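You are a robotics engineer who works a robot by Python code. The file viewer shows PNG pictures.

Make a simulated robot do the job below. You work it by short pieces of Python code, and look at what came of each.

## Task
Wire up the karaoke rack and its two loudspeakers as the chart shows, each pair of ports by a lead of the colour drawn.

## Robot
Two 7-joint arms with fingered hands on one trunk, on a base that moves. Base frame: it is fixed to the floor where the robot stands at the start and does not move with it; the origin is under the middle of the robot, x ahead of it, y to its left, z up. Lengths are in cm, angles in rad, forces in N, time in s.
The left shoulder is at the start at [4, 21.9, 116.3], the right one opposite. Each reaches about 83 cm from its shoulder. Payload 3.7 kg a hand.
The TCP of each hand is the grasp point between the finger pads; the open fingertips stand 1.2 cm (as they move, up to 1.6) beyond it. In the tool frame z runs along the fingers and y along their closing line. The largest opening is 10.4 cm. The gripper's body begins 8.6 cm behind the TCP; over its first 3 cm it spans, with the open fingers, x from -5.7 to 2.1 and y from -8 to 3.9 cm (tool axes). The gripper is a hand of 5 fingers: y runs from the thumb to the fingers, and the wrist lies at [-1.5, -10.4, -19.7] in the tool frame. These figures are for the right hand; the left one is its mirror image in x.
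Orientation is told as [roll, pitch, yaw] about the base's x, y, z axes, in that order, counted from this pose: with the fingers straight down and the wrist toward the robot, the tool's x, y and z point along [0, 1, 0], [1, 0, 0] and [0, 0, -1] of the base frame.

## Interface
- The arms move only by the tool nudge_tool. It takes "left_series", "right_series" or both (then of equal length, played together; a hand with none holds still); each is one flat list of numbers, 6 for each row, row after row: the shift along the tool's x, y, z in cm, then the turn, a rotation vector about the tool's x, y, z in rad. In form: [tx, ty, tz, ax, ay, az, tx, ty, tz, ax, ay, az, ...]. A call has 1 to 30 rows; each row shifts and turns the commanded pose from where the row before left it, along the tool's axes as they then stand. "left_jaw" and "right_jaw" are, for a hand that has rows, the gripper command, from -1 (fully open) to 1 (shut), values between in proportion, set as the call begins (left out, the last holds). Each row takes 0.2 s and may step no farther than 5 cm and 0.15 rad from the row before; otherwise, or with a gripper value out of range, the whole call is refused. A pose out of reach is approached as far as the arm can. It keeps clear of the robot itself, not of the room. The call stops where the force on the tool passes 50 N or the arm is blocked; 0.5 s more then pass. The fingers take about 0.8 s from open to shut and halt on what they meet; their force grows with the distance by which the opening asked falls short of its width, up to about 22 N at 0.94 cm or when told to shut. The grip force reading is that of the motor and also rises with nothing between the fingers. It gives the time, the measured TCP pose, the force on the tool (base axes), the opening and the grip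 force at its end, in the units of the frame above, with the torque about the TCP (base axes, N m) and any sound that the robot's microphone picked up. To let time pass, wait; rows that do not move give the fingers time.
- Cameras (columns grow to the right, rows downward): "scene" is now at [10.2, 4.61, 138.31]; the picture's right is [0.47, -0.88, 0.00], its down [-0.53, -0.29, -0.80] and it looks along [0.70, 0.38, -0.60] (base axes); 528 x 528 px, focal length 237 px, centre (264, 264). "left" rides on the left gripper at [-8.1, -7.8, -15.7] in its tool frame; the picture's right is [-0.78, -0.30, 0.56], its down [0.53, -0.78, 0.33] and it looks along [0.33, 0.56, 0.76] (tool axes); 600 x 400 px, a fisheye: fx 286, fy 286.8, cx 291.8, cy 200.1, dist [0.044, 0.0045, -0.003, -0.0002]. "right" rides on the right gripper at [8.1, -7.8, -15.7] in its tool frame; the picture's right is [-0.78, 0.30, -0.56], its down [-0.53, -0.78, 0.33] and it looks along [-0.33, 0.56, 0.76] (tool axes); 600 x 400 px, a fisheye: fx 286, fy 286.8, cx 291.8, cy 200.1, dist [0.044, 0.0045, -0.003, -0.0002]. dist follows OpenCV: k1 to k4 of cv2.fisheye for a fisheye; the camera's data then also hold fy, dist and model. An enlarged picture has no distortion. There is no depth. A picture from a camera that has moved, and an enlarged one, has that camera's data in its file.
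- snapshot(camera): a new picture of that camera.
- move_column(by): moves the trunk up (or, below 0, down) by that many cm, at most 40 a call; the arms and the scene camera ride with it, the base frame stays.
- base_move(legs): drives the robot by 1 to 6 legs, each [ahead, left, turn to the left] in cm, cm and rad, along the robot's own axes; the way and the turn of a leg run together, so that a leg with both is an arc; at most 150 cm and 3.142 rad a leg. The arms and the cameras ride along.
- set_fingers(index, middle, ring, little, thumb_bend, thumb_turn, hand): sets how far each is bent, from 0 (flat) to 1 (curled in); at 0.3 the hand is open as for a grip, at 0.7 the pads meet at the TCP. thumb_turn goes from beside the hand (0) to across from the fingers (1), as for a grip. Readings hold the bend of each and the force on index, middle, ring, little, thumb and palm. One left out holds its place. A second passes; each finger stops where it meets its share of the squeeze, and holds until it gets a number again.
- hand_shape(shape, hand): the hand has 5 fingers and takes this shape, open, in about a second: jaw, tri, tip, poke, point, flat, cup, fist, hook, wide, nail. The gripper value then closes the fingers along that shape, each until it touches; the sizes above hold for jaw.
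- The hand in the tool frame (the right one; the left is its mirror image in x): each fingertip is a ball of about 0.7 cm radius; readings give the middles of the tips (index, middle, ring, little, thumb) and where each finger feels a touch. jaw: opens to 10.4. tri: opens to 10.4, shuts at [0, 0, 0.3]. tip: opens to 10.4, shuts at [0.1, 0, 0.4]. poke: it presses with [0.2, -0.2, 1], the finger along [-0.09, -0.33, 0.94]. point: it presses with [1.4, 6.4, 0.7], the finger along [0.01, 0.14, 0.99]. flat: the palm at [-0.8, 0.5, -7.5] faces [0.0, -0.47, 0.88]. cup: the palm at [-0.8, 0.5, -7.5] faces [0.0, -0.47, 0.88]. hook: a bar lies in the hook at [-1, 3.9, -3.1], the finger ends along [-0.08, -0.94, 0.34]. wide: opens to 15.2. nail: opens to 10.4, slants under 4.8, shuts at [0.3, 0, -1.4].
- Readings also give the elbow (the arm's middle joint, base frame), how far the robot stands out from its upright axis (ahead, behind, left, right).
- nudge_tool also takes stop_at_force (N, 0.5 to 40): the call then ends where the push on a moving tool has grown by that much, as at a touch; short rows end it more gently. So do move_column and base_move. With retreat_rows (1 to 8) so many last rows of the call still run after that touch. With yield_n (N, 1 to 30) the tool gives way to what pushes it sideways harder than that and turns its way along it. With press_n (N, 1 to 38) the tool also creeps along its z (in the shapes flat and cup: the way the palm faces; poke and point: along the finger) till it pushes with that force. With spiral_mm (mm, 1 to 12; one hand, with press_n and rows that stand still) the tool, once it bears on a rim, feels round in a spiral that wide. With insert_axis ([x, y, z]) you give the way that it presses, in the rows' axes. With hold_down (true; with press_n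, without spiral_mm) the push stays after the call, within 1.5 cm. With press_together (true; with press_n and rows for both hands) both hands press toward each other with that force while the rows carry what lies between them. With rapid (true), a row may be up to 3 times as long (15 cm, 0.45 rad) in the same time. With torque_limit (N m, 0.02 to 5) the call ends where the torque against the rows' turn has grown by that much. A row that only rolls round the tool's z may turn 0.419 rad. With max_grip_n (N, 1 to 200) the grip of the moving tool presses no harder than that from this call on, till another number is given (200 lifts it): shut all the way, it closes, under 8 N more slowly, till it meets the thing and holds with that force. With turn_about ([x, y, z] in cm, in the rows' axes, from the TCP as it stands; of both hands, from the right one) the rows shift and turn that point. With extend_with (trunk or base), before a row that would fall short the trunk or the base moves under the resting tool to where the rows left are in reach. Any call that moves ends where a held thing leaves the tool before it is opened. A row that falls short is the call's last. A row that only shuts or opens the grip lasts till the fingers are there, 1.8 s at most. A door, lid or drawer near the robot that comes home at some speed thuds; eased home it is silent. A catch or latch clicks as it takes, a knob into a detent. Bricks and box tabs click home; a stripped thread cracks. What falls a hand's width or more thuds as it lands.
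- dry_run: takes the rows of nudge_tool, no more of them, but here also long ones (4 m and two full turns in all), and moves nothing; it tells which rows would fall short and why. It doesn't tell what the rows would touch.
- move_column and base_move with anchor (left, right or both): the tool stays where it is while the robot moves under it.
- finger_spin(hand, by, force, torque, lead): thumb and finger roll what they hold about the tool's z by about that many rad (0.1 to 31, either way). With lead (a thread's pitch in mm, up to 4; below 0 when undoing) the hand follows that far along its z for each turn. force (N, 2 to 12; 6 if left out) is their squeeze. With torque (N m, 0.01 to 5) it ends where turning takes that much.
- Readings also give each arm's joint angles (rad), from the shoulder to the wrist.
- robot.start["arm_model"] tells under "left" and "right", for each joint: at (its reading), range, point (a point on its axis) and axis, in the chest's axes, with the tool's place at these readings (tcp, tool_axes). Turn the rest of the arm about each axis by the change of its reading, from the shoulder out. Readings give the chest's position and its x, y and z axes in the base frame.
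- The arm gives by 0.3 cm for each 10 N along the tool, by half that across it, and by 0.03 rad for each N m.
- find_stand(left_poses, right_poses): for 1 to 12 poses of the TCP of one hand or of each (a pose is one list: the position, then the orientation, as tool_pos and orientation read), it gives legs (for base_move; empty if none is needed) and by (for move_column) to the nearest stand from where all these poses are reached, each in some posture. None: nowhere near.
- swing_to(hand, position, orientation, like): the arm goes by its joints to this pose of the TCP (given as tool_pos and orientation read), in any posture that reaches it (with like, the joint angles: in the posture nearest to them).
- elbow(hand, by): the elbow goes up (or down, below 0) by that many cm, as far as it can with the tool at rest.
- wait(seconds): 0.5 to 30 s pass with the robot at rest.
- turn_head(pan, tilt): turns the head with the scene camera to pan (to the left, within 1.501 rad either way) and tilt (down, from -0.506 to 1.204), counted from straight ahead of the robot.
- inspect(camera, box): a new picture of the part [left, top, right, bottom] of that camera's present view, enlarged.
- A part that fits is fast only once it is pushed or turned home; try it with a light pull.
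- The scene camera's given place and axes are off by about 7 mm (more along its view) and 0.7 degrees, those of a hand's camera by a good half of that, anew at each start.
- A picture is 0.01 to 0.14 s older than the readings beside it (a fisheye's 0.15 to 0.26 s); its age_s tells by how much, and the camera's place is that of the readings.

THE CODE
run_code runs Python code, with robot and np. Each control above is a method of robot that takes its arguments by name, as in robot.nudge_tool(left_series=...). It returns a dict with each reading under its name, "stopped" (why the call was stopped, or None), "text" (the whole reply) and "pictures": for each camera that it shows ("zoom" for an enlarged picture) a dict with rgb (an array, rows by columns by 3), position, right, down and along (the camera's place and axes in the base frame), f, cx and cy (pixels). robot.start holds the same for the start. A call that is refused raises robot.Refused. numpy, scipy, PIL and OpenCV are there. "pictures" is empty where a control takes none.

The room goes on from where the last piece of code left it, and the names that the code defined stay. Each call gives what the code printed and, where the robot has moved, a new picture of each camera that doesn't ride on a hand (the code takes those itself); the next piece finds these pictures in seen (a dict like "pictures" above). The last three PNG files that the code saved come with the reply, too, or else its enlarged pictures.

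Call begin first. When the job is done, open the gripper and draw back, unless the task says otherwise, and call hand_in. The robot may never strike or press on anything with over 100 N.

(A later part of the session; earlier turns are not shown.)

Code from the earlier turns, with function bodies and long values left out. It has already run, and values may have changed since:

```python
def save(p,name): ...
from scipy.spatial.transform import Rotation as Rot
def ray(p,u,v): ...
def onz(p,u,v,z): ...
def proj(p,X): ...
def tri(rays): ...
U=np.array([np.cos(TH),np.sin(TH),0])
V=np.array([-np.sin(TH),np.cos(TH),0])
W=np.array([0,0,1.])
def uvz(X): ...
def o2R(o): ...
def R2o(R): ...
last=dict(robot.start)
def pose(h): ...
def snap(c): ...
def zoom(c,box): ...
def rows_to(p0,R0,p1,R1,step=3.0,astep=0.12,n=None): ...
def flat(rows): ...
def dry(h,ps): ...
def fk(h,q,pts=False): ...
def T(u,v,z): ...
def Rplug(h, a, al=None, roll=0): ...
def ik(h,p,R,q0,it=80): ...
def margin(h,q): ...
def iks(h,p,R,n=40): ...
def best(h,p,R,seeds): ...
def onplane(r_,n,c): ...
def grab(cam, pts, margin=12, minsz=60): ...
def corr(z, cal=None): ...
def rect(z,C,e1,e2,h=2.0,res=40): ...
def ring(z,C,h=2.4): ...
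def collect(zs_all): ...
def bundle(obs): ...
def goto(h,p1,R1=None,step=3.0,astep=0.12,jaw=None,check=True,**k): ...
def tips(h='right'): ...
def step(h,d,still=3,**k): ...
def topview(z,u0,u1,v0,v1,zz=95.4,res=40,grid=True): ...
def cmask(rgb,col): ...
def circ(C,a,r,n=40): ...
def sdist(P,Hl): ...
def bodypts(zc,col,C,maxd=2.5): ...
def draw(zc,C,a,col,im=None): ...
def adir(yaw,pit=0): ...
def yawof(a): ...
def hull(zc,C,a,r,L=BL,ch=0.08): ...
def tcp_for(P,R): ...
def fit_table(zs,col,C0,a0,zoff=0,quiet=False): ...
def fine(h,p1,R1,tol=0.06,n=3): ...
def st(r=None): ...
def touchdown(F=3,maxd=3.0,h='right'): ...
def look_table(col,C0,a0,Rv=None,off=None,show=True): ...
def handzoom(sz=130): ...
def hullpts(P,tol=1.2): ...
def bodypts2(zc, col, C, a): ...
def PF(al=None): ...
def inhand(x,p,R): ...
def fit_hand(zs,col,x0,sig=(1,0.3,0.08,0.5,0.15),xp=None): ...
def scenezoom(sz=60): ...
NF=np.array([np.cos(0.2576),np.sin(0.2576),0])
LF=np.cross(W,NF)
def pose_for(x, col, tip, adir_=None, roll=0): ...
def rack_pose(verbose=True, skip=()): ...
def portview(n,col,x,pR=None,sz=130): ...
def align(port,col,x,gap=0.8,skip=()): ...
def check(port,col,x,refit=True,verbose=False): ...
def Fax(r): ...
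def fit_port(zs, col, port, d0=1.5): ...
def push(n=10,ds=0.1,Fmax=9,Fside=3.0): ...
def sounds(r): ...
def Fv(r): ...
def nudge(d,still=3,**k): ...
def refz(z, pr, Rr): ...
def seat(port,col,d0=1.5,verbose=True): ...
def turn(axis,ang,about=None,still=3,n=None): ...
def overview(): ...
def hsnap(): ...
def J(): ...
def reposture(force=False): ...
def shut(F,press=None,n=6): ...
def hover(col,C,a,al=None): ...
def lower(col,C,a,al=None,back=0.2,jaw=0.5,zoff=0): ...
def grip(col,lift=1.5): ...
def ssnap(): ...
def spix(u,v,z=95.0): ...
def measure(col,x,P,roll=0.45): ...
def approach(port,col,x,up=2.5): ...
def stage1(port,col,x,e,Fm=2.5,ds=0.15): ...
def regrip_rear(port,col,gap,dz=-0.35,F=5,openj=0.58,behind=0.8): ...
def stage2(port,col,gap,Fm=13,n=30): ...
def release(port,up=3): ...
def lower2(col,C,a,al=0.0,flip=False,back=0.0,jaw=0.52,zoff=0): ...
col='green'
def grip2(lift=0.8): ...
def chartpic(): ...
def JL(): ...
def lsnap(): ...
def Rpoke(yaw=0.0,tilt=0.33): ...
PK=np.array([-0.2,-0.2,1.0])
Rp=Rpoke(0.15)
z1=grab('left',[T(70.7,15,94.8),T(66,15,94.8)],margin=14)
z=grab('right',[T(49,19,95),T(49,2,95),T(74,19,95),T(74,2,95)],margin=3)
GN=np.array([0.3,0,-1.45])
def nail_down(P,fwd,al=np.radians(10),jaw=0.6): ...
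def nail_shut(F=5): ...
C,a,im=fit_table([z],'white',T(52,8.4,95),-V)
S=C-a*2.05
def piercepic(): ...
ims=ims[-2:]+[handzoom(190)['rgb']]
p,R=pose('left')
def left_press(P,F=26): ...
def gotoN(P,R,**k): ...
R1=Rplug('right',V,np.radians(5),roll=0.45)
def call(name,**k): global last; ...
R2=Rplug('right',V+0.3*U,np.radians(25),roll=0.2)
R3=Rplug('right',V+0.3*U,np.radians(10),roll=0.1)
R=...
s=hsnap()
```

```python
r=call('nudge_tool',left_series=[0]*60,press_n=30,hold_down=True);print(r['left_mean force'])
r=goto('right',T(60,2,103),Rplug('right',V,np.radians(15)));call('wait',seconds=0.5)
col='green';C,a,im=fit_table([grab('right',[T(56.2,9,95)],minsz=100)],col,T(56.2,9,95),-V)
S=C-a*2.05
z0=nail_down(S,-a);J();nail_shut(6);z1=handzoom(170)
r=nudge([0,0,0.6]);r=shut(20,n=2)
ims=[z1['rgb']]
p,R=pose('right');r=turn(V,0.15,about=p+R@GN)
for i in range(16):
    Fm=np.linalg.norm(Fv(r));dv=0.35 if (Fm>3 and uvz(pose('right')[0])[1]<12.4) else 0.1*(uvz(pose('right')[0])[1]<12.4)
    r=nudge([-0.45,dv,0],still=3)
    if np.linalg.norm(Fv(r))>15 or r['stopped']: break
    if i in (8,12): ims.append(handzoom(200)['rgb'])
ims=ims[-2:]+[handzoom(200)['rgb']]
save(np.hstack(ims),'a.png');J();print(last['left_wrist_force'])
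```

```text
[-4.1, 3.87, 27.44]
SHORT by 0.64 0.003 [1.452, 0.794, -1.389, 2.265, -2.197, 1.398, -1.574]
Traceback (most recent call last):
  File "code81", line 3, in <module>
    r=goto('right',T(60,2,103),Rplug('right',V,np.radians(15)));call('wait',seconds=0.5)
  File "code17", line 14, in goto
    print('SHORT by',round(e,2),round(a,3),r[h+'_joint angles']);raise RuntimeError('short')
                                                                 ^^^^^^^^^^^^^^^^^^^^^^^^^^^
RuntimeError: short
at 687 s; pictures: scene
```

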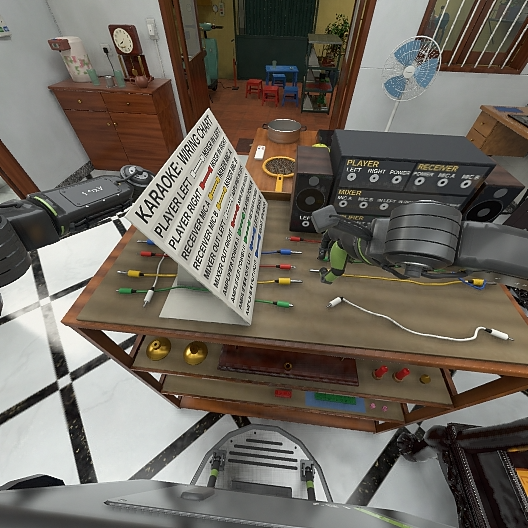

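```python
def goto(h,p1,R1=None,step=3.0,astep=0.12,jaw=None,check=True,**k):
    p0,R0=pose(h)
    if R1 is None:R1=R0
    p1=np.array(p1,float)
    rows=rows_to(p0,R0,p1,R1,step,astep)
    for i in range(0,len(rows),30):
        kw={h+'_series':flat(rows[i:i+30]),**k}
        if jaw is not None: kw[h+'_jaw']=jaw
        r=call('nudge_tool',**kw)
        if r.get('stopped'): return r
    p,R=pose(h);e=np.linalg.norm(p-p1);a=Rot.from_matrix(R.T@R1).magnitude()
    if check and (e>1.1 or a>0.05):
        print('SHORT by',round(e,2),round(a,3),r[h+'_joint angles']);raise RuntimeError('short')
    return r
call('wait',seconds=0.5)
col='green';C,a,im=fit_table([grab('right',[T(56.2,9,95)],minsz=100)],col,T(56.2,9,95),-V)
S=C-a*2.05
z0=nail_down(S,-a);J();nail_shut(6);z1=handzoom(170)
r=nudge([0,0,0.6]);r=shut(20,n=2)
ims=[z1['rgb']]
p,R=pose('right');r=turn(V,0.15,about=p+R@GN)
for i in range(16):
    Fm=np.linalg.norm(Fv(r));dv=0.35 if (Fm>3 and uvz(pose('right')[0])[1]<12.4) else 0.1*(uvz(pose('right')[0])[1]<12.4)
    r=nudge([-0.45,dv,0],still=3)
    if np.linalg.norm(Fv(r))>15 or r['stopped']: break
    if i in (8,12): ims.append(handzoom(200)['rgb'])
ims=ims[-2:]+[handzoom(200)['rgb']]
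save(np.hstack(ims),'a.png');J();print(last['left_wrist_force'])
```

```text
green C [56.27  8.57 94.98] yaw -1.642 medres 0.005
q [1.344, 0.393, -1.614, 2.196, -2.475, 1.634, -1.234] elbow [ 50.83 -22.42 113.48]
down [[58.35 10.62 95.17]
 [54.74 10.77 95.37]] [0.1, 0.0, 0.0, 0.0, 0.1, 0.1]
tcp [56.44 10.62 93.59] F [0.22 1.22 2.94] w 0.02 ff 6.4 6.1 tips [0.39, 0.4, -1.36] [0.23, -1.05, -1.53] []
[[0.2, 0.04, -1.04], None, None, None, [0.1, -0.58, -1.26]]
tcp [56.49 10.58 94.06] F [ 0.15  0.66 -0.62] w 0.0 ff 3.9 3.3 [0.45, 0.44, -1.33] [0.28, -1.06, -1.5] []
turn 0.15 F [ 0.31  0.01 -0.14] tq [0.0, -0.03, 0.04] ff 4.3 3.3 []
tcp [55.66 10.71 94.06] F [0.74 0.44 0.02] w 0.0 ff 4.6 3.1 [0.42, 0.5, -1.27] [0.28, -1.06, -1.5] []
tcp [55.25 10.83 94.2 ] F [ 1.42  1.81 -0.45] w 0.0 ff 7.2 4.7 [0.42, 0.5, -1.27] [0.19, -1.04, -1.45] []
tcp [54.74 10.94 94.06] F [ 2.17  2.34 -0.47] w 0.0 ff 5.1 3.6 [0.57, 0.4, -1.26] [0.32, -1.01, -1.51] []
tcp [54.47 11.2  94.13] F [ 1.5   0.88 -0.18] w 0.0 ff 13.5 12.5 [0.41, 0.47, -1.34] [0.32, -1.01, -1.51] []
tcp [54.09 11.47 94.24] F [ 3.22  2.42 -0.12] w 0.0 ff 16.5 14.8 [0.41, 0.47, -1.34] [0.32, -1.01, -1.51] []
tcp [53.76 11.7  94.16] F [ 3.26  1.84 -0.13] w 0.0 ff 16.4 14.9 [0.41, 0.47, -1.34] [0.32, -1.01, -1.51] []
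tcp [53.33 12.14 94.19] F [ 4.34  2.42 -0.43] w 0.0 ff 16.3 14.9 [0.41, 0.47, -1.34] [0.32, -1.01, -1.51] []
tcp [53.11 12.71 94.08] F [5.32 2.01 0.07] w 0.0 ff 16.3 14.9 [0.41, 0.47, -1.34] [0.26, -0.96, -1.6] []
tcp [52.73 12.38 94.1 ] F [ 9.8   4.39 -0.42] w 0.0 ff 15.7 14.9 [0.38, 0.53, -1.18] [0.26, -0.96, -1.6] []
tcp [52.28 12.88 94.17] F [12.86  4.61 -0.91] w 0.0 ff 14.7 14.7 [0.42, 0.66, -1.18] [0.26, -0.96, -1.6] []
tcp [52.23 12.85 94.34] F [14.05  5.47 -0.99] w 0.0 ff 14.0 14.9 [0.42, 0.66, -1.18] [0.36, -0.8, -1.5] []
q [1.332, 0.302, -1.576, 2.201, -2.32, 1.702, -1.159] elbow [ 51.57 -19.75 113.33]
[-9.9, 3.5, 29.2]
at 718 s; pictures: scene, a.png
```

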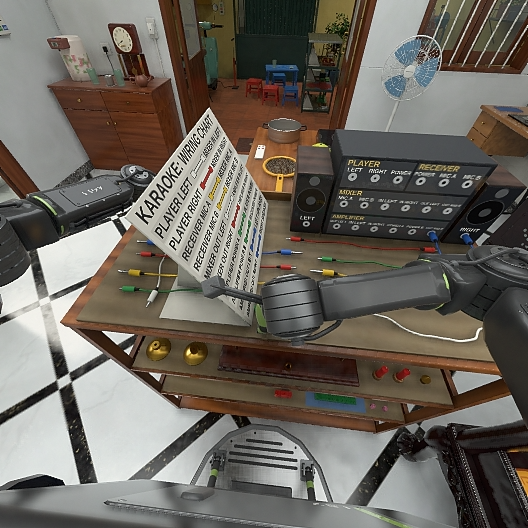

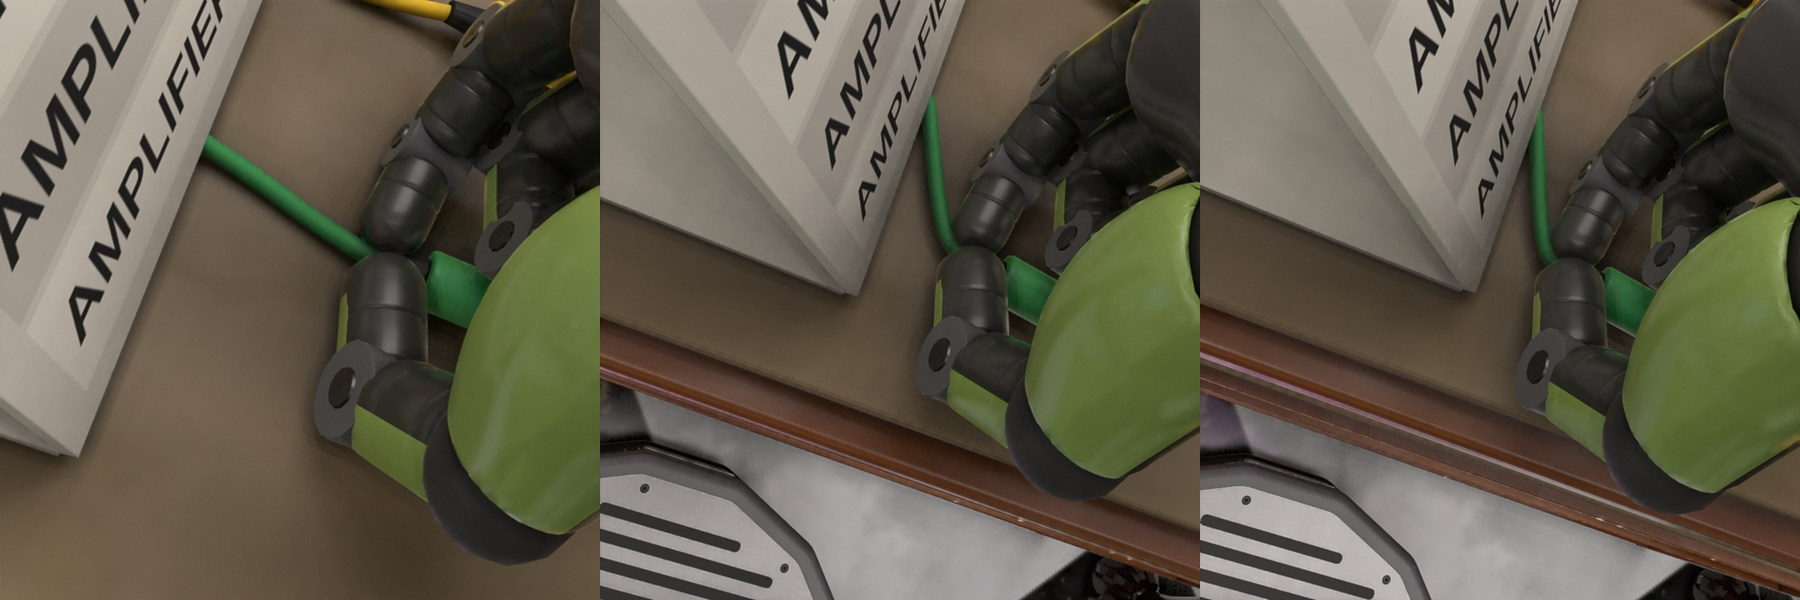

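```python
for i in range(4):
    r=call('wait',seconds=2.5);print(Fv(r),uvz(pose('right')[0]),r['left_mean force'],uvz(pose('left')[0]))
save(handzoom(200),'a.png')
```

```text
[ 4.63  1.3  -0.41] [51.63 12.82 94.2 ] [-4.03, 1.51, 28.14] [76.27 27.03 95.47]
[ 3.05  0.71 -0.23] [51.53 12.69 94.13] [-3.79, 2.19, 29.21] [76.27 27.03 95.47]
[ 2.33  0.51 -0.27] [51.51 12.66 94.04] [-3.61, 1.73, 28.85] [76.26 27.07 95.47]
[ 1.59  0.31 -0.13] [51.49 12.64 94.05] [-3.31, 2.25, 28.76] [76.28 27.02 95.48]
at 731 s; pictures: scene, a.png
```

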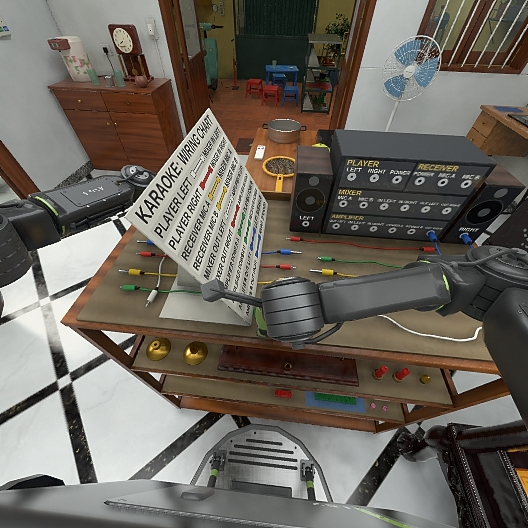

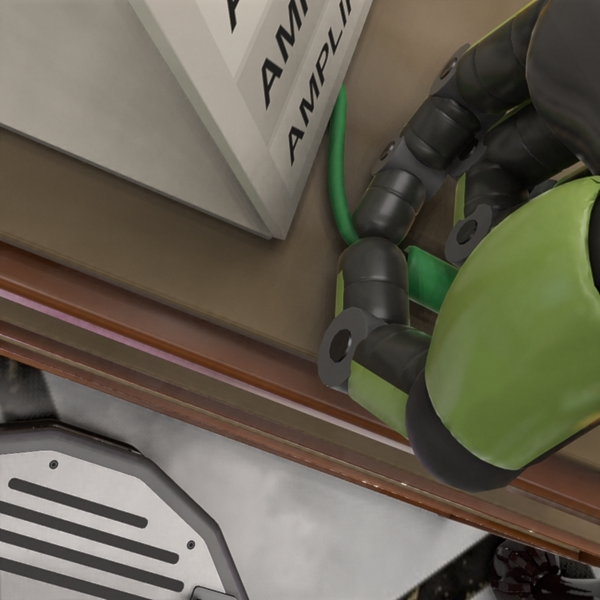

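```python
def pull(d,F,rows=30):
    d=np.array(d,float);d/=np.linalg.norm(d)
    r=call('nudge_tool',right_series=[0]*6*rows,press_n=F,insert_axis=list(pose('right')[1].T@d))
    print('t',r['time_s'],'tcp',uvz(pose('right')[0]),'F',Fv(r),'ff',r['right_finger forces'][0],r['right_finger forces'][4],'L',r.get('left_mean force'),sounds(r));return r
ims=[]
for i in range(3):
    r=pull(-U,10);ims.append(handzoom(200)['rgb'])
    if uvz(pose('right')[0])[0]<47.5: break
save(np.hstack(ims),'a.png');J()
```

```text
t 737.7 tcp [50.63 12.8  94.21] F [ 8.24  2.67 -0.72] ff 17.4 15.9 L [-5.25, 1.31, 30.09] []
t 744.3 tcp [49.96 12.76 94.12] F [ 8.51  2.77 -0.82] ff 17.5 15.7 L [-3.45, -0.8, 29.95] []
t 750.9 tcp [49.07 12.8  94.31] F [ 8.66  2.7  -0.69] ff 17.2 15.5 L [-3.28, -1.09, 29.93] []
q [1.319, 0.271, -1.593, 2.279, -2.325, 1.766, -1.075] elbow [ 51.59 -18.99 112.55]
at 751 s; pictures: scene, a.png
```

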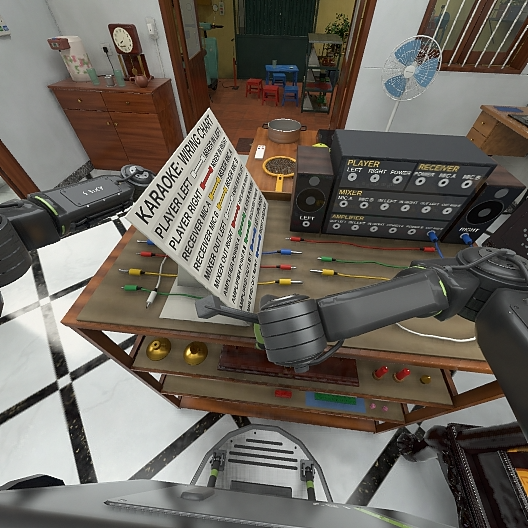

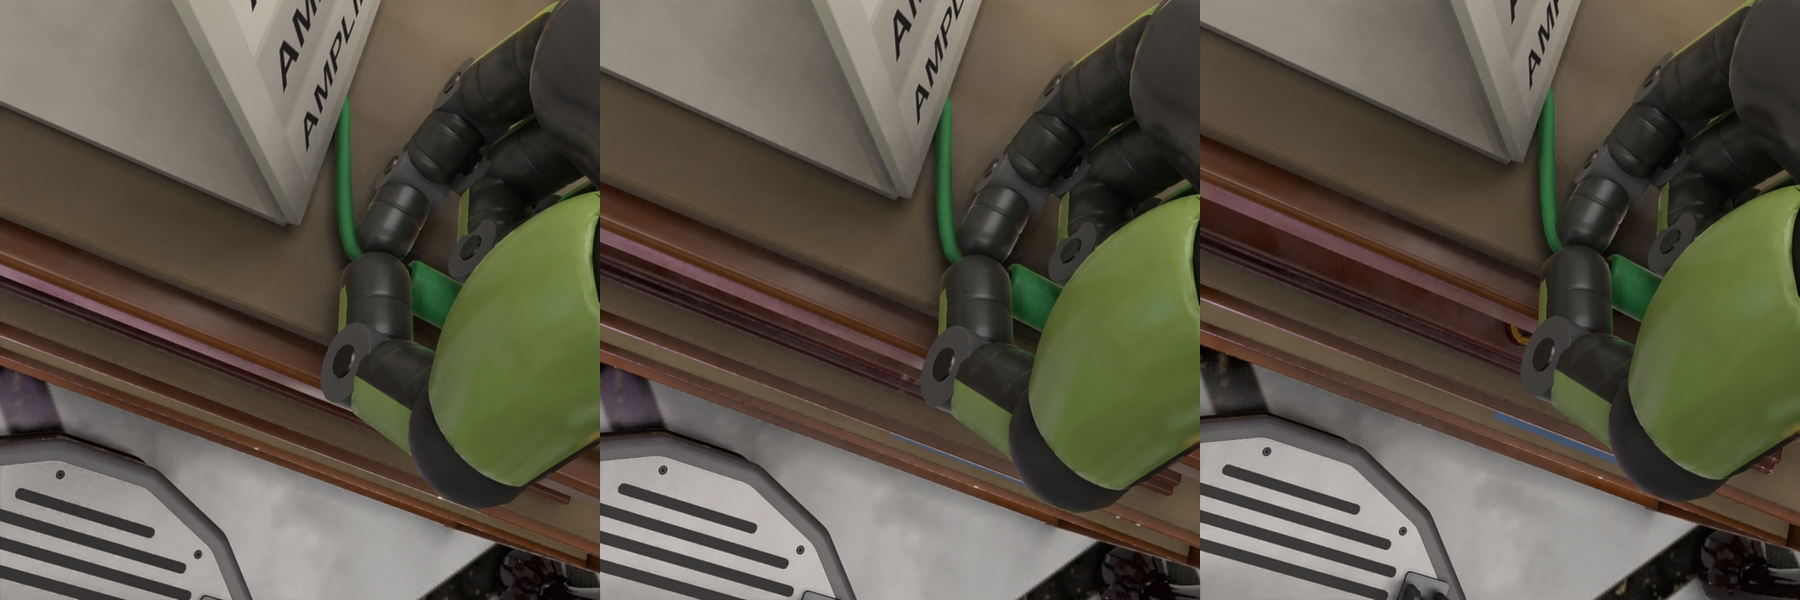

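```python
r=pull(-U,10)
for i in range(14):
    r=nudge([-0.28,0.03,0],still=8)
    if np.linalg.norm(Fv(r))<1.0 or r['stopped'] or np.linalg.norm(Fv(r))>16: break
save(handzoom(220),'a.png');J()
```

```text
t 757.8 tcp [48.21 12.81 94.17] F [ 8.59  2.58 -0.76] ff 17.2 15.2 L [-1.95, -2.52, 30.0] []
tcp [47.89 12.8  94.24] F [ 9.76  3.12 -0.93] w 0.0 ff 17.1 15.0 [0.39, 0.54, -1.23] [0.36, -0.8, -1.5] []
tcp [47.61 12.77 94.31] F [10.42  3.23 -1.18] w 0.0 ff 16.8 14.6 [0.39, 0.54, -1.23] [0.36, -0.8, -1.5] []
tcp [47.28 12.9  94.32] F [10.4   3.02 -1.29] w 0.0 ff 16.5 14.8 [0.39, 0.54, -1.23] [0.36, -0.8, -1.5] []
tcp [47.15 13.05 94.35] F [11.78  3.53 -1.32] w 0.0 ff 14.2 15.8 [0.39, 0.54, -1.23] [0.36, -0.8, -1.5] []
tcp [46.87 12.76 94.27] F [11.46  3.21 -1.71] w 0.0 ff 14.2 16.4 [0.39, 0.54, -1.23] [0.36, -0.8, -1.5] []
tcp [46.6  12.93 94.33] F [10.74  2.88 -1.47] w 0.0 ff 15.1 16.7 [0.39, 0.54, -1.23] [0.36, -0.8, -1.5] []
tcp [45.83 12.85 94.3 ] F [ 1.    0.4  -0.31] w 0.0 ff 18.5 19.7 [0.45, 0.46, -1.18] [0.36, -0.8, -1.5] []
tcp [45.45 12.98 94.26] F [0.01 0.17 0.08] w 0.0 ff 19.8 19.1 [0.38, 0.51, -1.41] [0.35, -0.86, -1.59] []
q [1.407, 0.201, -1.7, 2.353, -2.276, 1.763, -0.892] elbow [ 52.66 -16.56 115.48]
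at 774 s; pictures: scene, a.png
```

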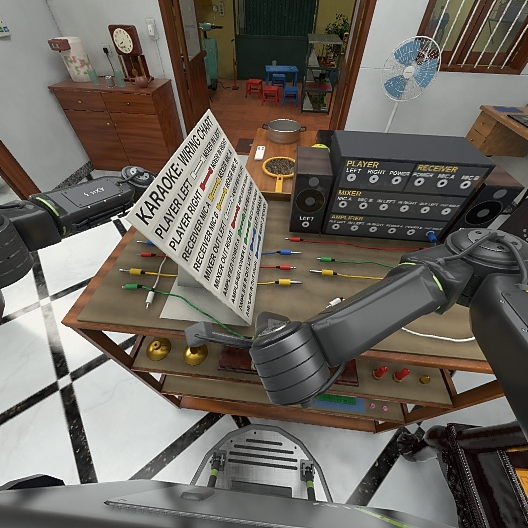

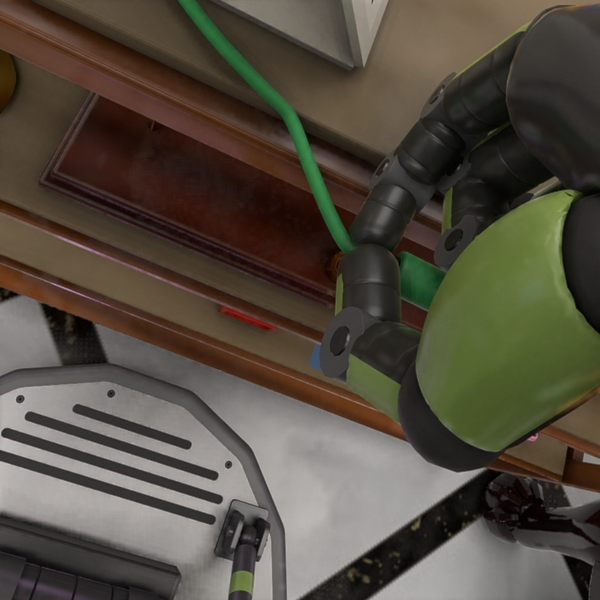

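```python
r=call('nudge_tool',left_series=[0]*30,press_n=12,hold_down=True)
r=shut(12,n=2)
R1=Rplug('right',V,np.radians(8),roll=0.4)
path=[(T(45.5,9,101),R1),(T(47,5,112),R1),(T(50,1,123),Rplug('right',V,np.radians(18),roll=0.35)),(T(56,-3,133),R2)]
print(dry('right',[(P-R@GN,R) for P,R in path])['text'][:200])
ims=[]
for P,R in path:
    r=gotoN(P,R,step=0.7,stop_at_force=3);J();st();ims.append(snap('scene')['rgb'][60:400,40:500])
    if r['stopped']: break
while len(ims)<4: ims.append(ims[-1]*0)
save(np.vstack([np.hstack(ims[:2]),np.hstack(ims[2:])]),'a.png')
```

```text
every row is in reach
right fingertips at the last pose, as now bent (base frame): [[55.6, 11.5, 132.8], [55.5, 8.5, 136.5], [55.2, 6.7, 136.4], [55.1, 5.3, 136.4], [54.2, 11.4, 133.2]]
q [1.482, 0.426, -1.454, 2.361, -1.845, 1.653, -1.173] elbow [ 51.38 -23.83 118.28]
tcp [45.04  8.8  99.73] F [ 0.36 -0.2  -0.5 ] w 0.0 ff 14.6 14.2 tips [0.38, 0.51, -1.41] [0.35, -0.86, -1.59] []
q [1.747, 0.564, -1.253, 2.311, -1.452, 1.712, -1.306] elbow [ 48.91 -27.7  126.1 ]
tcp [ 46.29   4.77 110.58] F [-0.53  0.35 -0.1 ] w 0.0 ff 14.5 13.6 tips [0.34, 0.56, -1.18] [0.35, -0.86, -1.59] []
q [1.85, 0.731, -1.028, 2.135, -1.278, 1.768, -1.485] elbow [ 45.07 -32.21 128.11]
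tcp [ 49.36   1.1  121.64] F [-0.07  0.12  0.3 ] w 0.0 ff 14.9 13.7 tips [0.34, 0.56, -1.18] [0.35, -0.86, -1.59] []
q [2.124, 0.78, -1.145, 1.89, -1.358, 1.789, -1.45] elbow [ 41.43 -33.19 133.92]
tcp [ 55.9   -2.53 131.54] F [0.24 1.28 0.5 ] w 0.0 ff 15.0 13.9 tips [0.34, 0.56, -1.18] [0.35, -0.86, -1.59] []
at 800 s; pictures: scene, a.png
```

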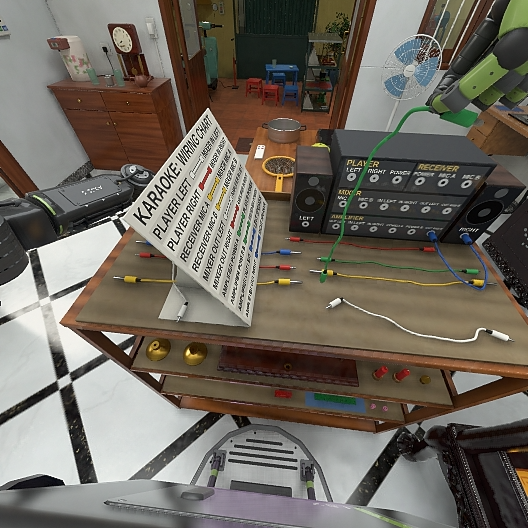

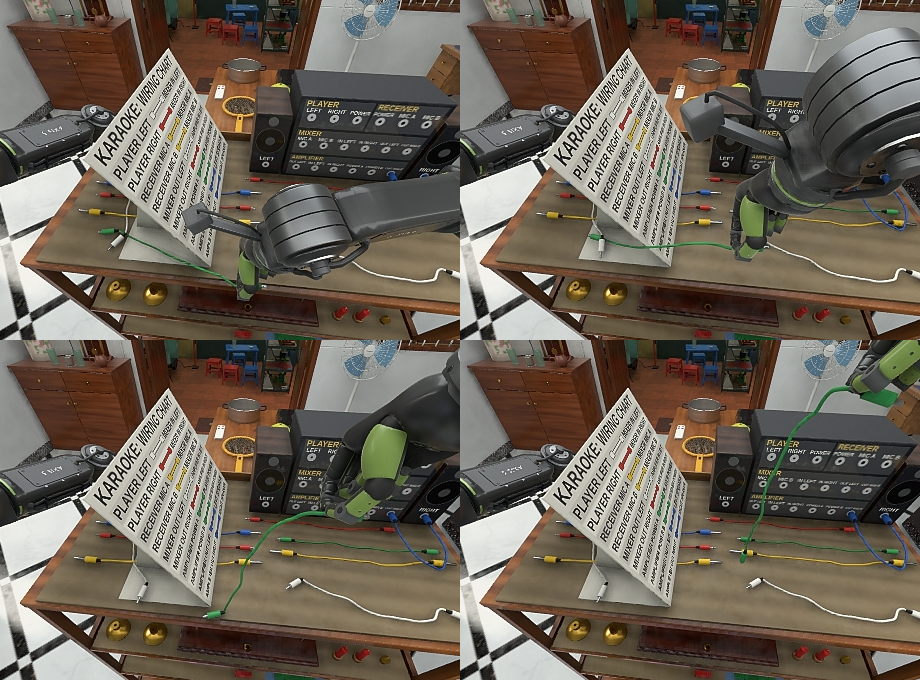

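```python
R4=Rplug('right',adir(np.pi/2+0.45),np.radians(5),roll=0.05)
path=[(T(60.5,-5,132),R2),(T(60.5,-7,127),R2),(T(61,-12,121.5),R2),(T(61,-20,113),R3),(T(61,-26,104),R3),(T(60.5,-29.5,97),R4)]
print(dry('right',[(P-R@GN,R) for P,R in path])['text'][:200])
for P,R in path:
    r=gotoN(P,R,step=1.0);J()
r=gotoN(T(60.5,-29.8,95.6),R4,step=0.3,stop_at_force=3,check=False);st()
call('nudge_tool',right_series=[0]*18,right_jaw=0.55)
r=nudge([0,0,4],still=0)
r=goto('right',T(62,-20,108),Rplug('right',V,np.radians(15)));J()
r=goto('right',T(62,-2,106),Rplug('right',V,np.radians(15)));call('wait',seconds=0.5)
s=ssnap();z=grab('scene',[T(47,22,95),T(47,-45,95),T(82,22,95),T(82,-45,95)],margin=2);save(topview(z,46,84,-46,22,94.9,res=16),'a.png')
s=lsnap();save(s,'b.png')
```

```text
right hand would fall short: row 6 (row 6: joint 7 at its end (1 is at the shoulder); short by 1.7 cm and 0.157 rad; another posture of the arm reaches the last pose; with extend_with the robot looks 
q [2.084, 0.799, -1.199, 1.787, -1.426, 1.744, -1.59] elbow [ 41.76 -33.89 132.54]
q [1.976, 0.927, -1.206, 1.936, -1.468, 1.66, -1.6] elbow [ 40.17 -36.51 129.48]
q [1.841, 1.117, -1.216, 2.028, -1.52, 1.555, -1.716] elbow [ 36.22 -39.64 125.18]
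q [1.749, 1.292, -1.358, 2.124, -1.758, 1.501, -1.96] elbow [ 32.09 -41.96 122.9 ]
q [1.539, 1.484, -1.456, 2.108, -1.894, 1.196, -2.1] elbow [ 25.95 -43.76 120.75]
SHORT by 1.79 0.171 [1.412, 1.532, -1.51, 1.918, -1.578, 0.887, -3.011]
Traceback (most recent call last):
  File "code87", line 6, in <module>
    r=gotoN(P,R,step=1.0);J()
  File "code78", line 7, in gotoN
    def gotoN(P,R,**k): return goto('right',P-R@GN,R,**k)
                               ~~~~^^^^^^^^^^^^^^^^^^^^^^
  File "code82", line 14, in goto
    print('SHORT by',round(e,2),round(a,3),r[h+'_joint angles']);raise RuntimeError('short')
                                                                 ^^^^^^^^^^^^^^^^^^^^^^^^^^^
RuntimeError: short
at 817 s; pictures: scene
```

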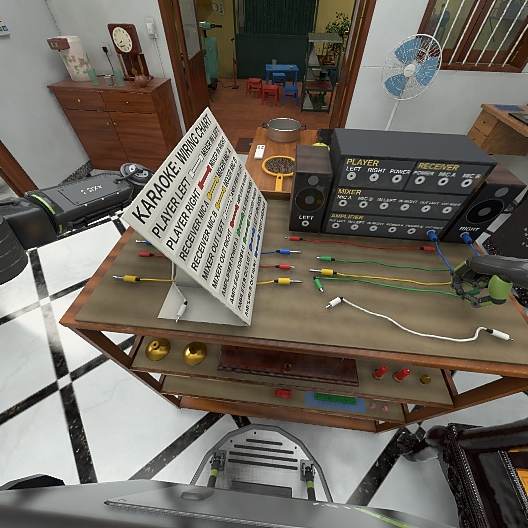

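```python
R4=Rplug('right',adir(np.pi/2+0.15),np.radians(5),roll=0.05)
r=gotoN(T(60.5,-29.5,97),R4,step=0.6,check=False);J()
r=gotoN(T(60.5,-29.8,95.6),R4,step=0.3,stop_at_force=3,check=False);st()
call('nudge_tool',right_series=[0]*18,right_jaw=0.55)
r=nudge([0,0,4],still=0)
r=goto('right',T(62,-20,108),Rplug('right',V,np.radians(15)));J()
r=goto('right',T(62,-2,106),Rplug('right',V,np.radians(15)));call('wait',seconds=0.5)
s=hsnap();save(topview(s,46,84,-46,22,94.9,res=16),'a.png')
s=lsnap();save(s,'b.png')
```

```text
q [1.375, 1.55, -1.532, 1.955, -1.737, 0.833, -2.808] elbow [ 24.18 -43.94 119.71]
tcp [ 60.53 -29.96  94.28] F [0.2  0.36 0.3 ] w 0.0 ff 14.3 15.2 tips [0.34, 0.56, -1.18] [0.35, -0.86, -1.59] []
tcp [ 60.45 -30.06  98.28] F [-0.87  0.64 -0.3 ] w 2.41 ff 0.1 0.0 [0.27, 1.9, -1.42] [0.22, -1.93, -1.55] []
q [1.531, 1.407, -1.299, 2.1, -1.721, 1.136, -2.313] elbow [ 28.92 -43.21 120.75]
at 831 s; pictures: scene, a.png, b.png
```

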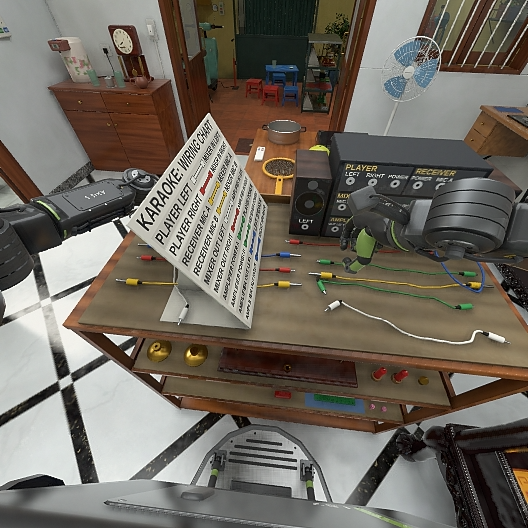

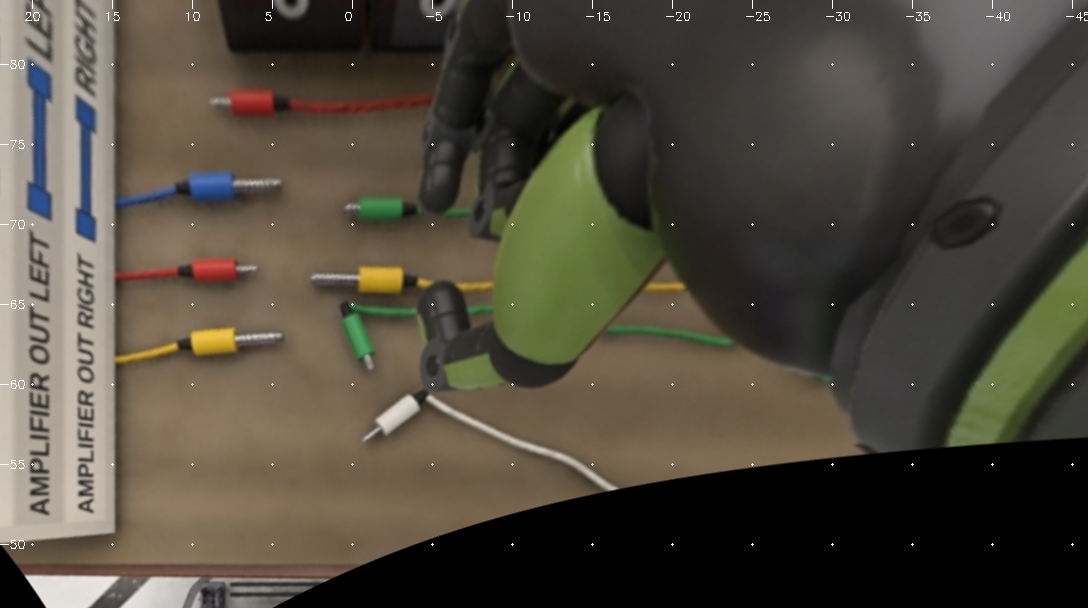

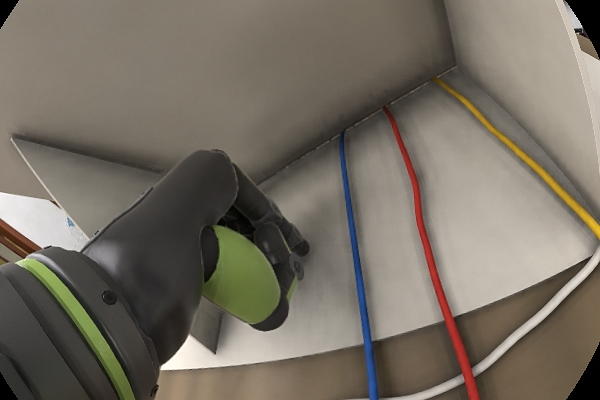

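```python
r=call('nudge_tool',left_series=[0]*18,press_n=1)
r=goto('left',pose('left')[0]+1.5*W,Rp,step=0.4,check=False)
left_press(T(75.7,23.8,0),30)
r=goto('right',T(68,2,103),Rplug('right',V,np.radians(15)));call('wait',seconds=0.5)
col='blue';C,a,im=fit_table([grab('right',[T(72,8.9,95)],minsz=100)],col,T(72,8.9,95),-V)
S=C-a*2.05
z0=nail_down(S,-a,jaw=0.65);J();nail_shut(6);z1=handzoom(170)
r=nudge([0,0.1,0.6]);r=shut(22,n=2)
def inside(u): return grab('left',[T(u,15.3,94.8),T(u,19,94.8),T(u,17,98)],margin=14)
i0=inside(71.2)
save(np.hstack([z1['rgb'],handzoom(170)['rgb'],i0['rgb']]),'a.png');print(uvz(pose('right')[0]+pose('right')[1]@GN))
```

```text
STOPPED nudge_tool stopped in row 11 (left hand): the force on the tool changed by as much as was asked; the commanded pose now l
left press [-5.08, 1.21, 23.92] [30.2, 0.0, 0.0, 0.1, 0.0, 0.1] [75.95 23.68 95.55]
blue C [72.1   8.64 95.08] yaw -1.531 medres 0.012
q [1.368, 0.372, -1.564, 1.63, -2.353, 1.183, -1.726] elbow [ 51.39 -21.9  115.4 ]
down [[73.7  10.79 95.07]
 [70.42 10.55 95.22]] [0.1, 0.1, 0.1, 0.0, 0.0, 0.0]
tcp [72.09 10.74 93.56] F [-0.39 -0.6   2.99] w 0.24 ff 5.4 4.6 tips [0.5, 0.54, -1.35] [0.21, -1.08, -1.56] []
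[[0.2, 0.35, -1.13], None, None, None, [0.14, -0.46, -1.39]]
tcp [72.15 10.91 94.06] F [-0.02 -0.71 -0.38] w 0.22 ff 3.2 3.4 [0.35, 0.49, -1.32] [0.21, -1.08, -1.56] []
[72.15 10.94 95.54]
at 858 s; pictures: scene, a.png
```

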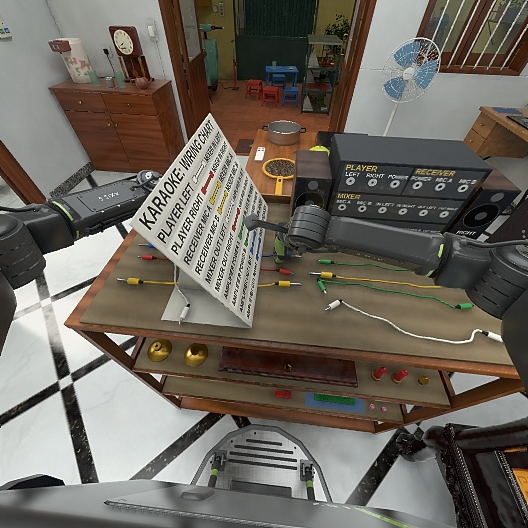

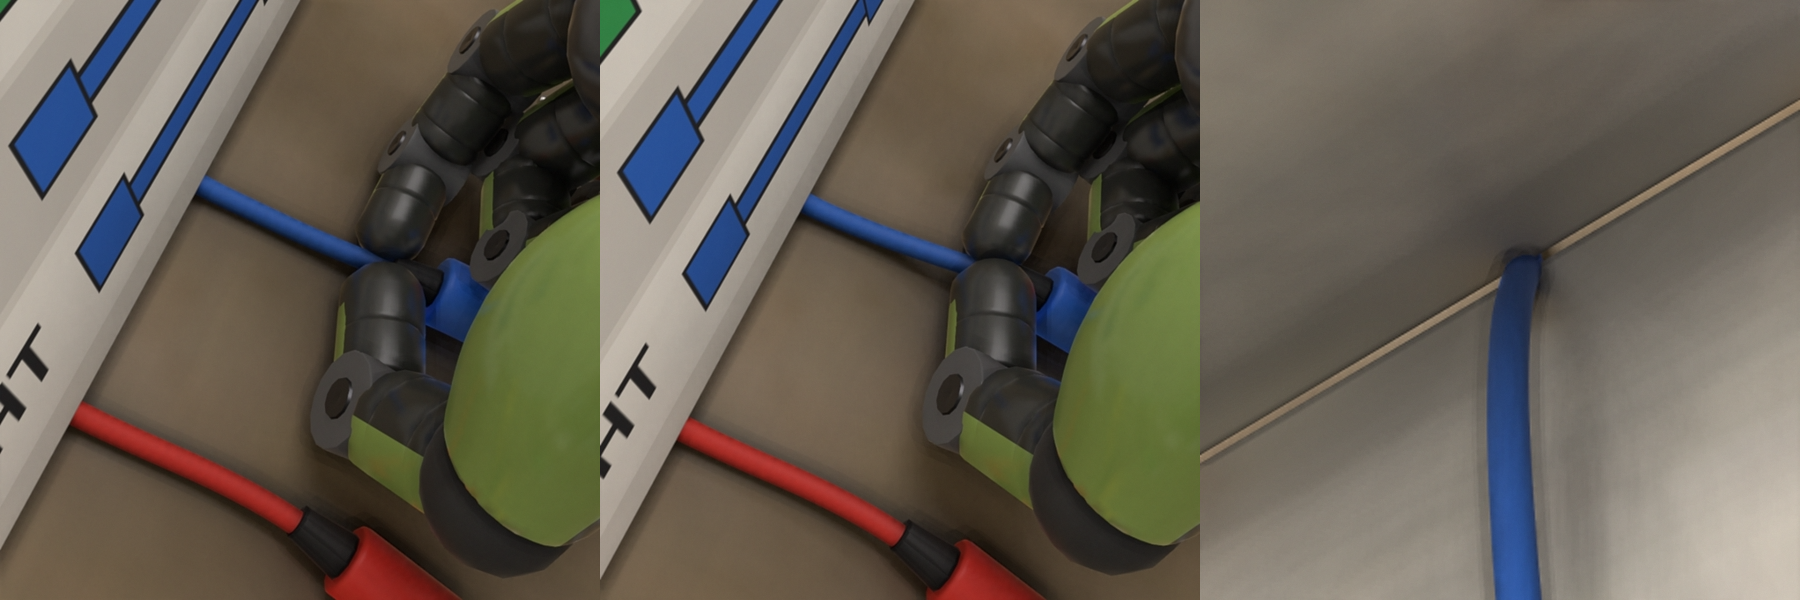

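```python
def pinch(): return pose('right')[0]+pose('right')[1]@GN
for i in range(8):
    r=nudge([-0.08,-0.25,0],still=4)
    if np.linalg.norm(Fv(r))>7.5 or r['stopped']: break
r=call('wait',seconds=3);print(Fv(r),uvz(pinch()))
h1=handzoom(170);i1=inside(71.2)
PP=T(71.2,15.0,94.65)
def arc(PP,el1,n=6,Fmin=2.0,Fmax=8):
    for i in range(n):
        d=pinch()-PP;rad=np.linalg.norm(d);el=np.arctan2(d[2],-d@V);el2=el+(el1-el)/(n-i)
        Fm=np.linalg.norm(Fv(last));rad+=-0.15 if Fm>Fmax else (0.1 if Fm<Fmin else 0)
        t=PP+rad*(-np.cos(el2)*V+np.sin(el2)*W)-pinch()
        r=nudge([t@NF*0.5,t@LF,t[2]],still=3)
        if r['stopped']: break
arc(PP,np.radians(45))
h2=handzoom(170);i2=inside(71.2)
save(np.vstack([np.hstack([h1['rgb'],i1['rgb']]),np.hstack([h2['rgb'],i2['rgb']])]),'a.png');print(uvz(pinch()),last['left_wrist_force'])
```

```text
tcp [72.04 10.78 94.02] F [ 0.04  3.09 -0.99] w 0.0 ff 8.0 10.2 [0.43, 0.37, -1.46] [0.18, -0.92, -1.51] []
tcp [71.83 10.71 94.15] F [-0.39  6.43 -0.95] w 0.0 ff 8.0 10.4 [0.43, 0.38, -1.22] [0.18, -0.92, -1.51] []
tcp [71.82 10.53 94.13] F [ 0.42  7.16 -1.28] w 0.0 ff 7.8 10.4 [0.43, 0.38, -1.22] [0.21, -0.81, -1.58] []
tcp [71.72 10.27 94.14] F [ 0.25  8.55 -1.02] w 0.0 ff 7.5 10.3 [0.43, 0.38, -1.22] [0.21, -0.81, -1.58] []
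[ 0.02  6.18 -0.98] [71.77 10.21 95.5 ]
tcp [71.39 10.23 94.57] F [ 0.1   4.49 -1.49] w 0.0 ff 5.7 9.8 [0.43, 0.38, -1.22] [0.21, -0.81, -1.58] []
tcp [71.36 10.32 94.91] F [ 0.76  5.16 -2.25] w 0.0 ff 5.6 9.8 [0.43, 0.38, -1.22] [0.21, -0.81, -1.58] []
tcp [71.21 10.41 95.39] F [ 1.01  4.46 -2.78] w 0.0 ff 5.6 10.0 [0.43, 0.38, -1.22] [0.21, -0.78, -1.55] []
tcp [71.04 10.62 95.79] F [ 0.9   3.17 -2.86] w 0.0 ff 5.6 10.2 [0.43, 0.38, -1.22] [0.21, -0.78, -1.55] []
tcp [71.33 10.95 96.32] F [ 0.47  2.28 -2.75] w 0.0 ff 5.5 9.9 [0.43, 0.38, -1.22] [0.21, -0.78, -1.55] []
tcp [71.26 11.31 96.83] F [ 0.28  2.01 -3.19] w 0.0 ff 5.5 10.0 [0.43, 0.38, -1.22] [0.21, -0.78, -1.55] []
[71.27 11.36 98.31] [-5.9, 2.2, 29.2]
at 872 s; pictures: scene, a.png
```

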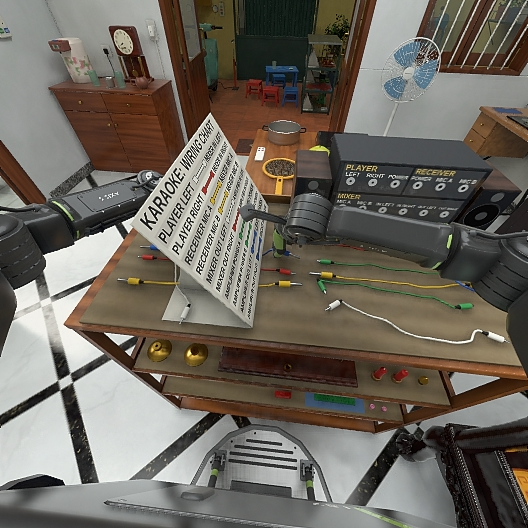

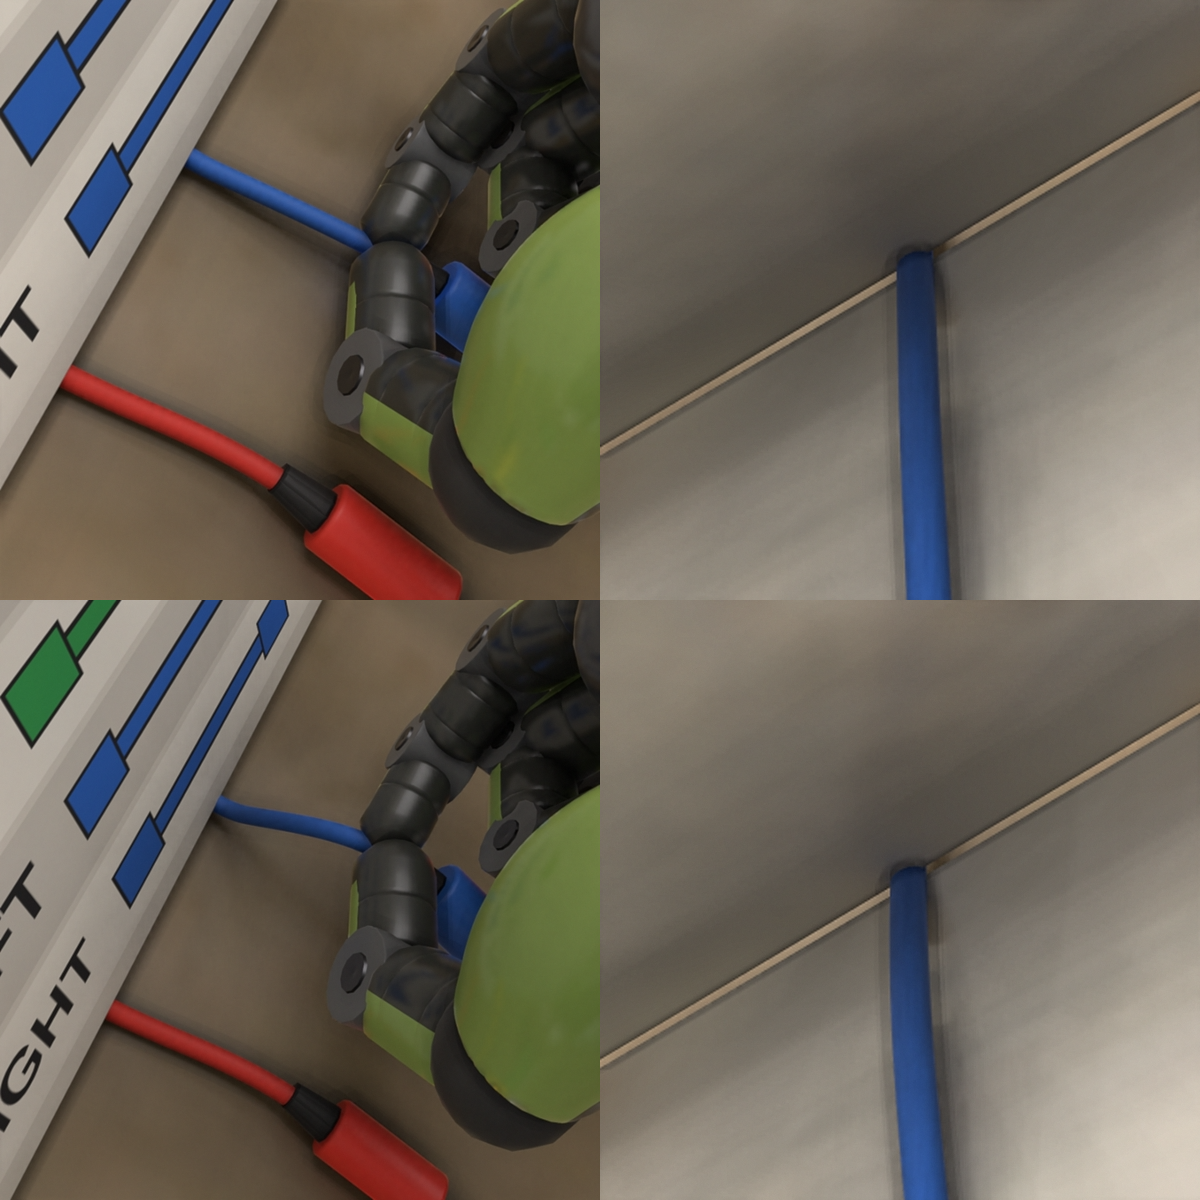

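```python
ims=[]
Fprev=0
for i in range(14):
    r=nudge([0,-0.1,0.17],still=4);Fm=np.linalg.norm(Fv(r))
    if Fm>15 or r['stopped'] or (Fprev>6 and Fm<0.5*Fprev): break
    Fprev=Fm
h2=handzoom(170);i2=inside(71.2)
save(np.hstack([h2['rgb'],i2['rgb']]),'a.png');print(uvz(pinch()),last['left_wrist_force'])
```

```text
tcp [71.31 11.17 96.89] F [ 0.87  2.49 -3.73] w 0.0 ff 5.4 9.9 [0.43, 0.38, -1.22] [0.21, -0.78, -1.55] []
tcp [71.25 11.11 97.04] F [ 0.74  2.82 -3.48] w 0.0 ff 2.3 3.9 [0.55, 0.55, -1.22] [0.46, -0.78, -1.52] []
tcp [71.19 11.09 97.18] F [ 2.21  5.26 -6.15] w 0.0 ff 5.5 8.3 [0.43, 0.49, -1.23] [0.23, -0.7, -1.54] []
tcp [71.25 11.11 97.35] F [ 3.23  6.76 -7.69] w 0.0 ff 5.5 9.2 [0.43, 0.49, -1.23] [0.26, -0.68, -1.37] []
tcp [71.17 10.93 97.42] F [ 3.59  6.99 -7.94] w 0.0 ff 5.8 10.7 [0.43, 0.49, -1.23] [0.26, -0.68, -1.37] []
tcp [71.39 10.9  97.67] F [ 3.36  6.79 -7.88] w 0.0 ff 10.4 7.8 [0.38, 0.56, -1.15] [0.26, -0.68, -1.37] []
tcp [71.4  10.94 97.71] F [ 3.92  8.05 -8.92] w 0.0 ff 17.0 14.6 [0.38, 0.56, -1.15] [0.26, -0.68, -1.37] []
tcp [71.22 10.73 97.67] F [ 4.19  9.46 -9.85] w 0.0 ff 17.6 14.6 [0.38, 0.56, -1.15] [0.26, -0.68, -1.37] []
tcp [71.34 10.49 98.13] F [ 2.99  6.46 -7.22] w 0.0 ff 18.2 15.1 [0.38, 0.56, -1.15] [0.26, -0.68, -1.37] []
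tcp [71.19 10.61 98.24] F [ 2.99  6.81 -8.35] w 0.0 ff 18.1 14.8 [0.38, 0.56, -1.15] [0.26, -0.68, -1.37] []
tcp [71.17 10.69 98.25] F [ 4.02  8.99 -9.92] w 0.0 ff 17.6 14.8 [0.38, 0.56, -1.15] [0.26, -0.68, -1.37] []
tcp [71.18 10.21 98.51] F [ 3.68  7.65 -9.14] w 0.0 ff 20.1 15.6 [0.38, 0.56, -1.15] [0.26, -0.68, -1.37] []
tcp [71.21 10.25 98.83] F [ 2.9   6.27 -8.1 ] w 0.0 ff 20.2 15.5 [0.38, 0.56, -1.15] [0.26, -0.68, -1.37] []
tcp [71.27 10.1  98.77] F [  3.63   8.64 -10.05] w 0.0 ff 20.6 15.9 [0.38, 0.56, -1.15] [0.26, -0.68, -1.37] []
[ 71.28  10.14 100.25] [-4.2, -2.3, 28.1]
at 890 s; pictures: scene, a.png
```

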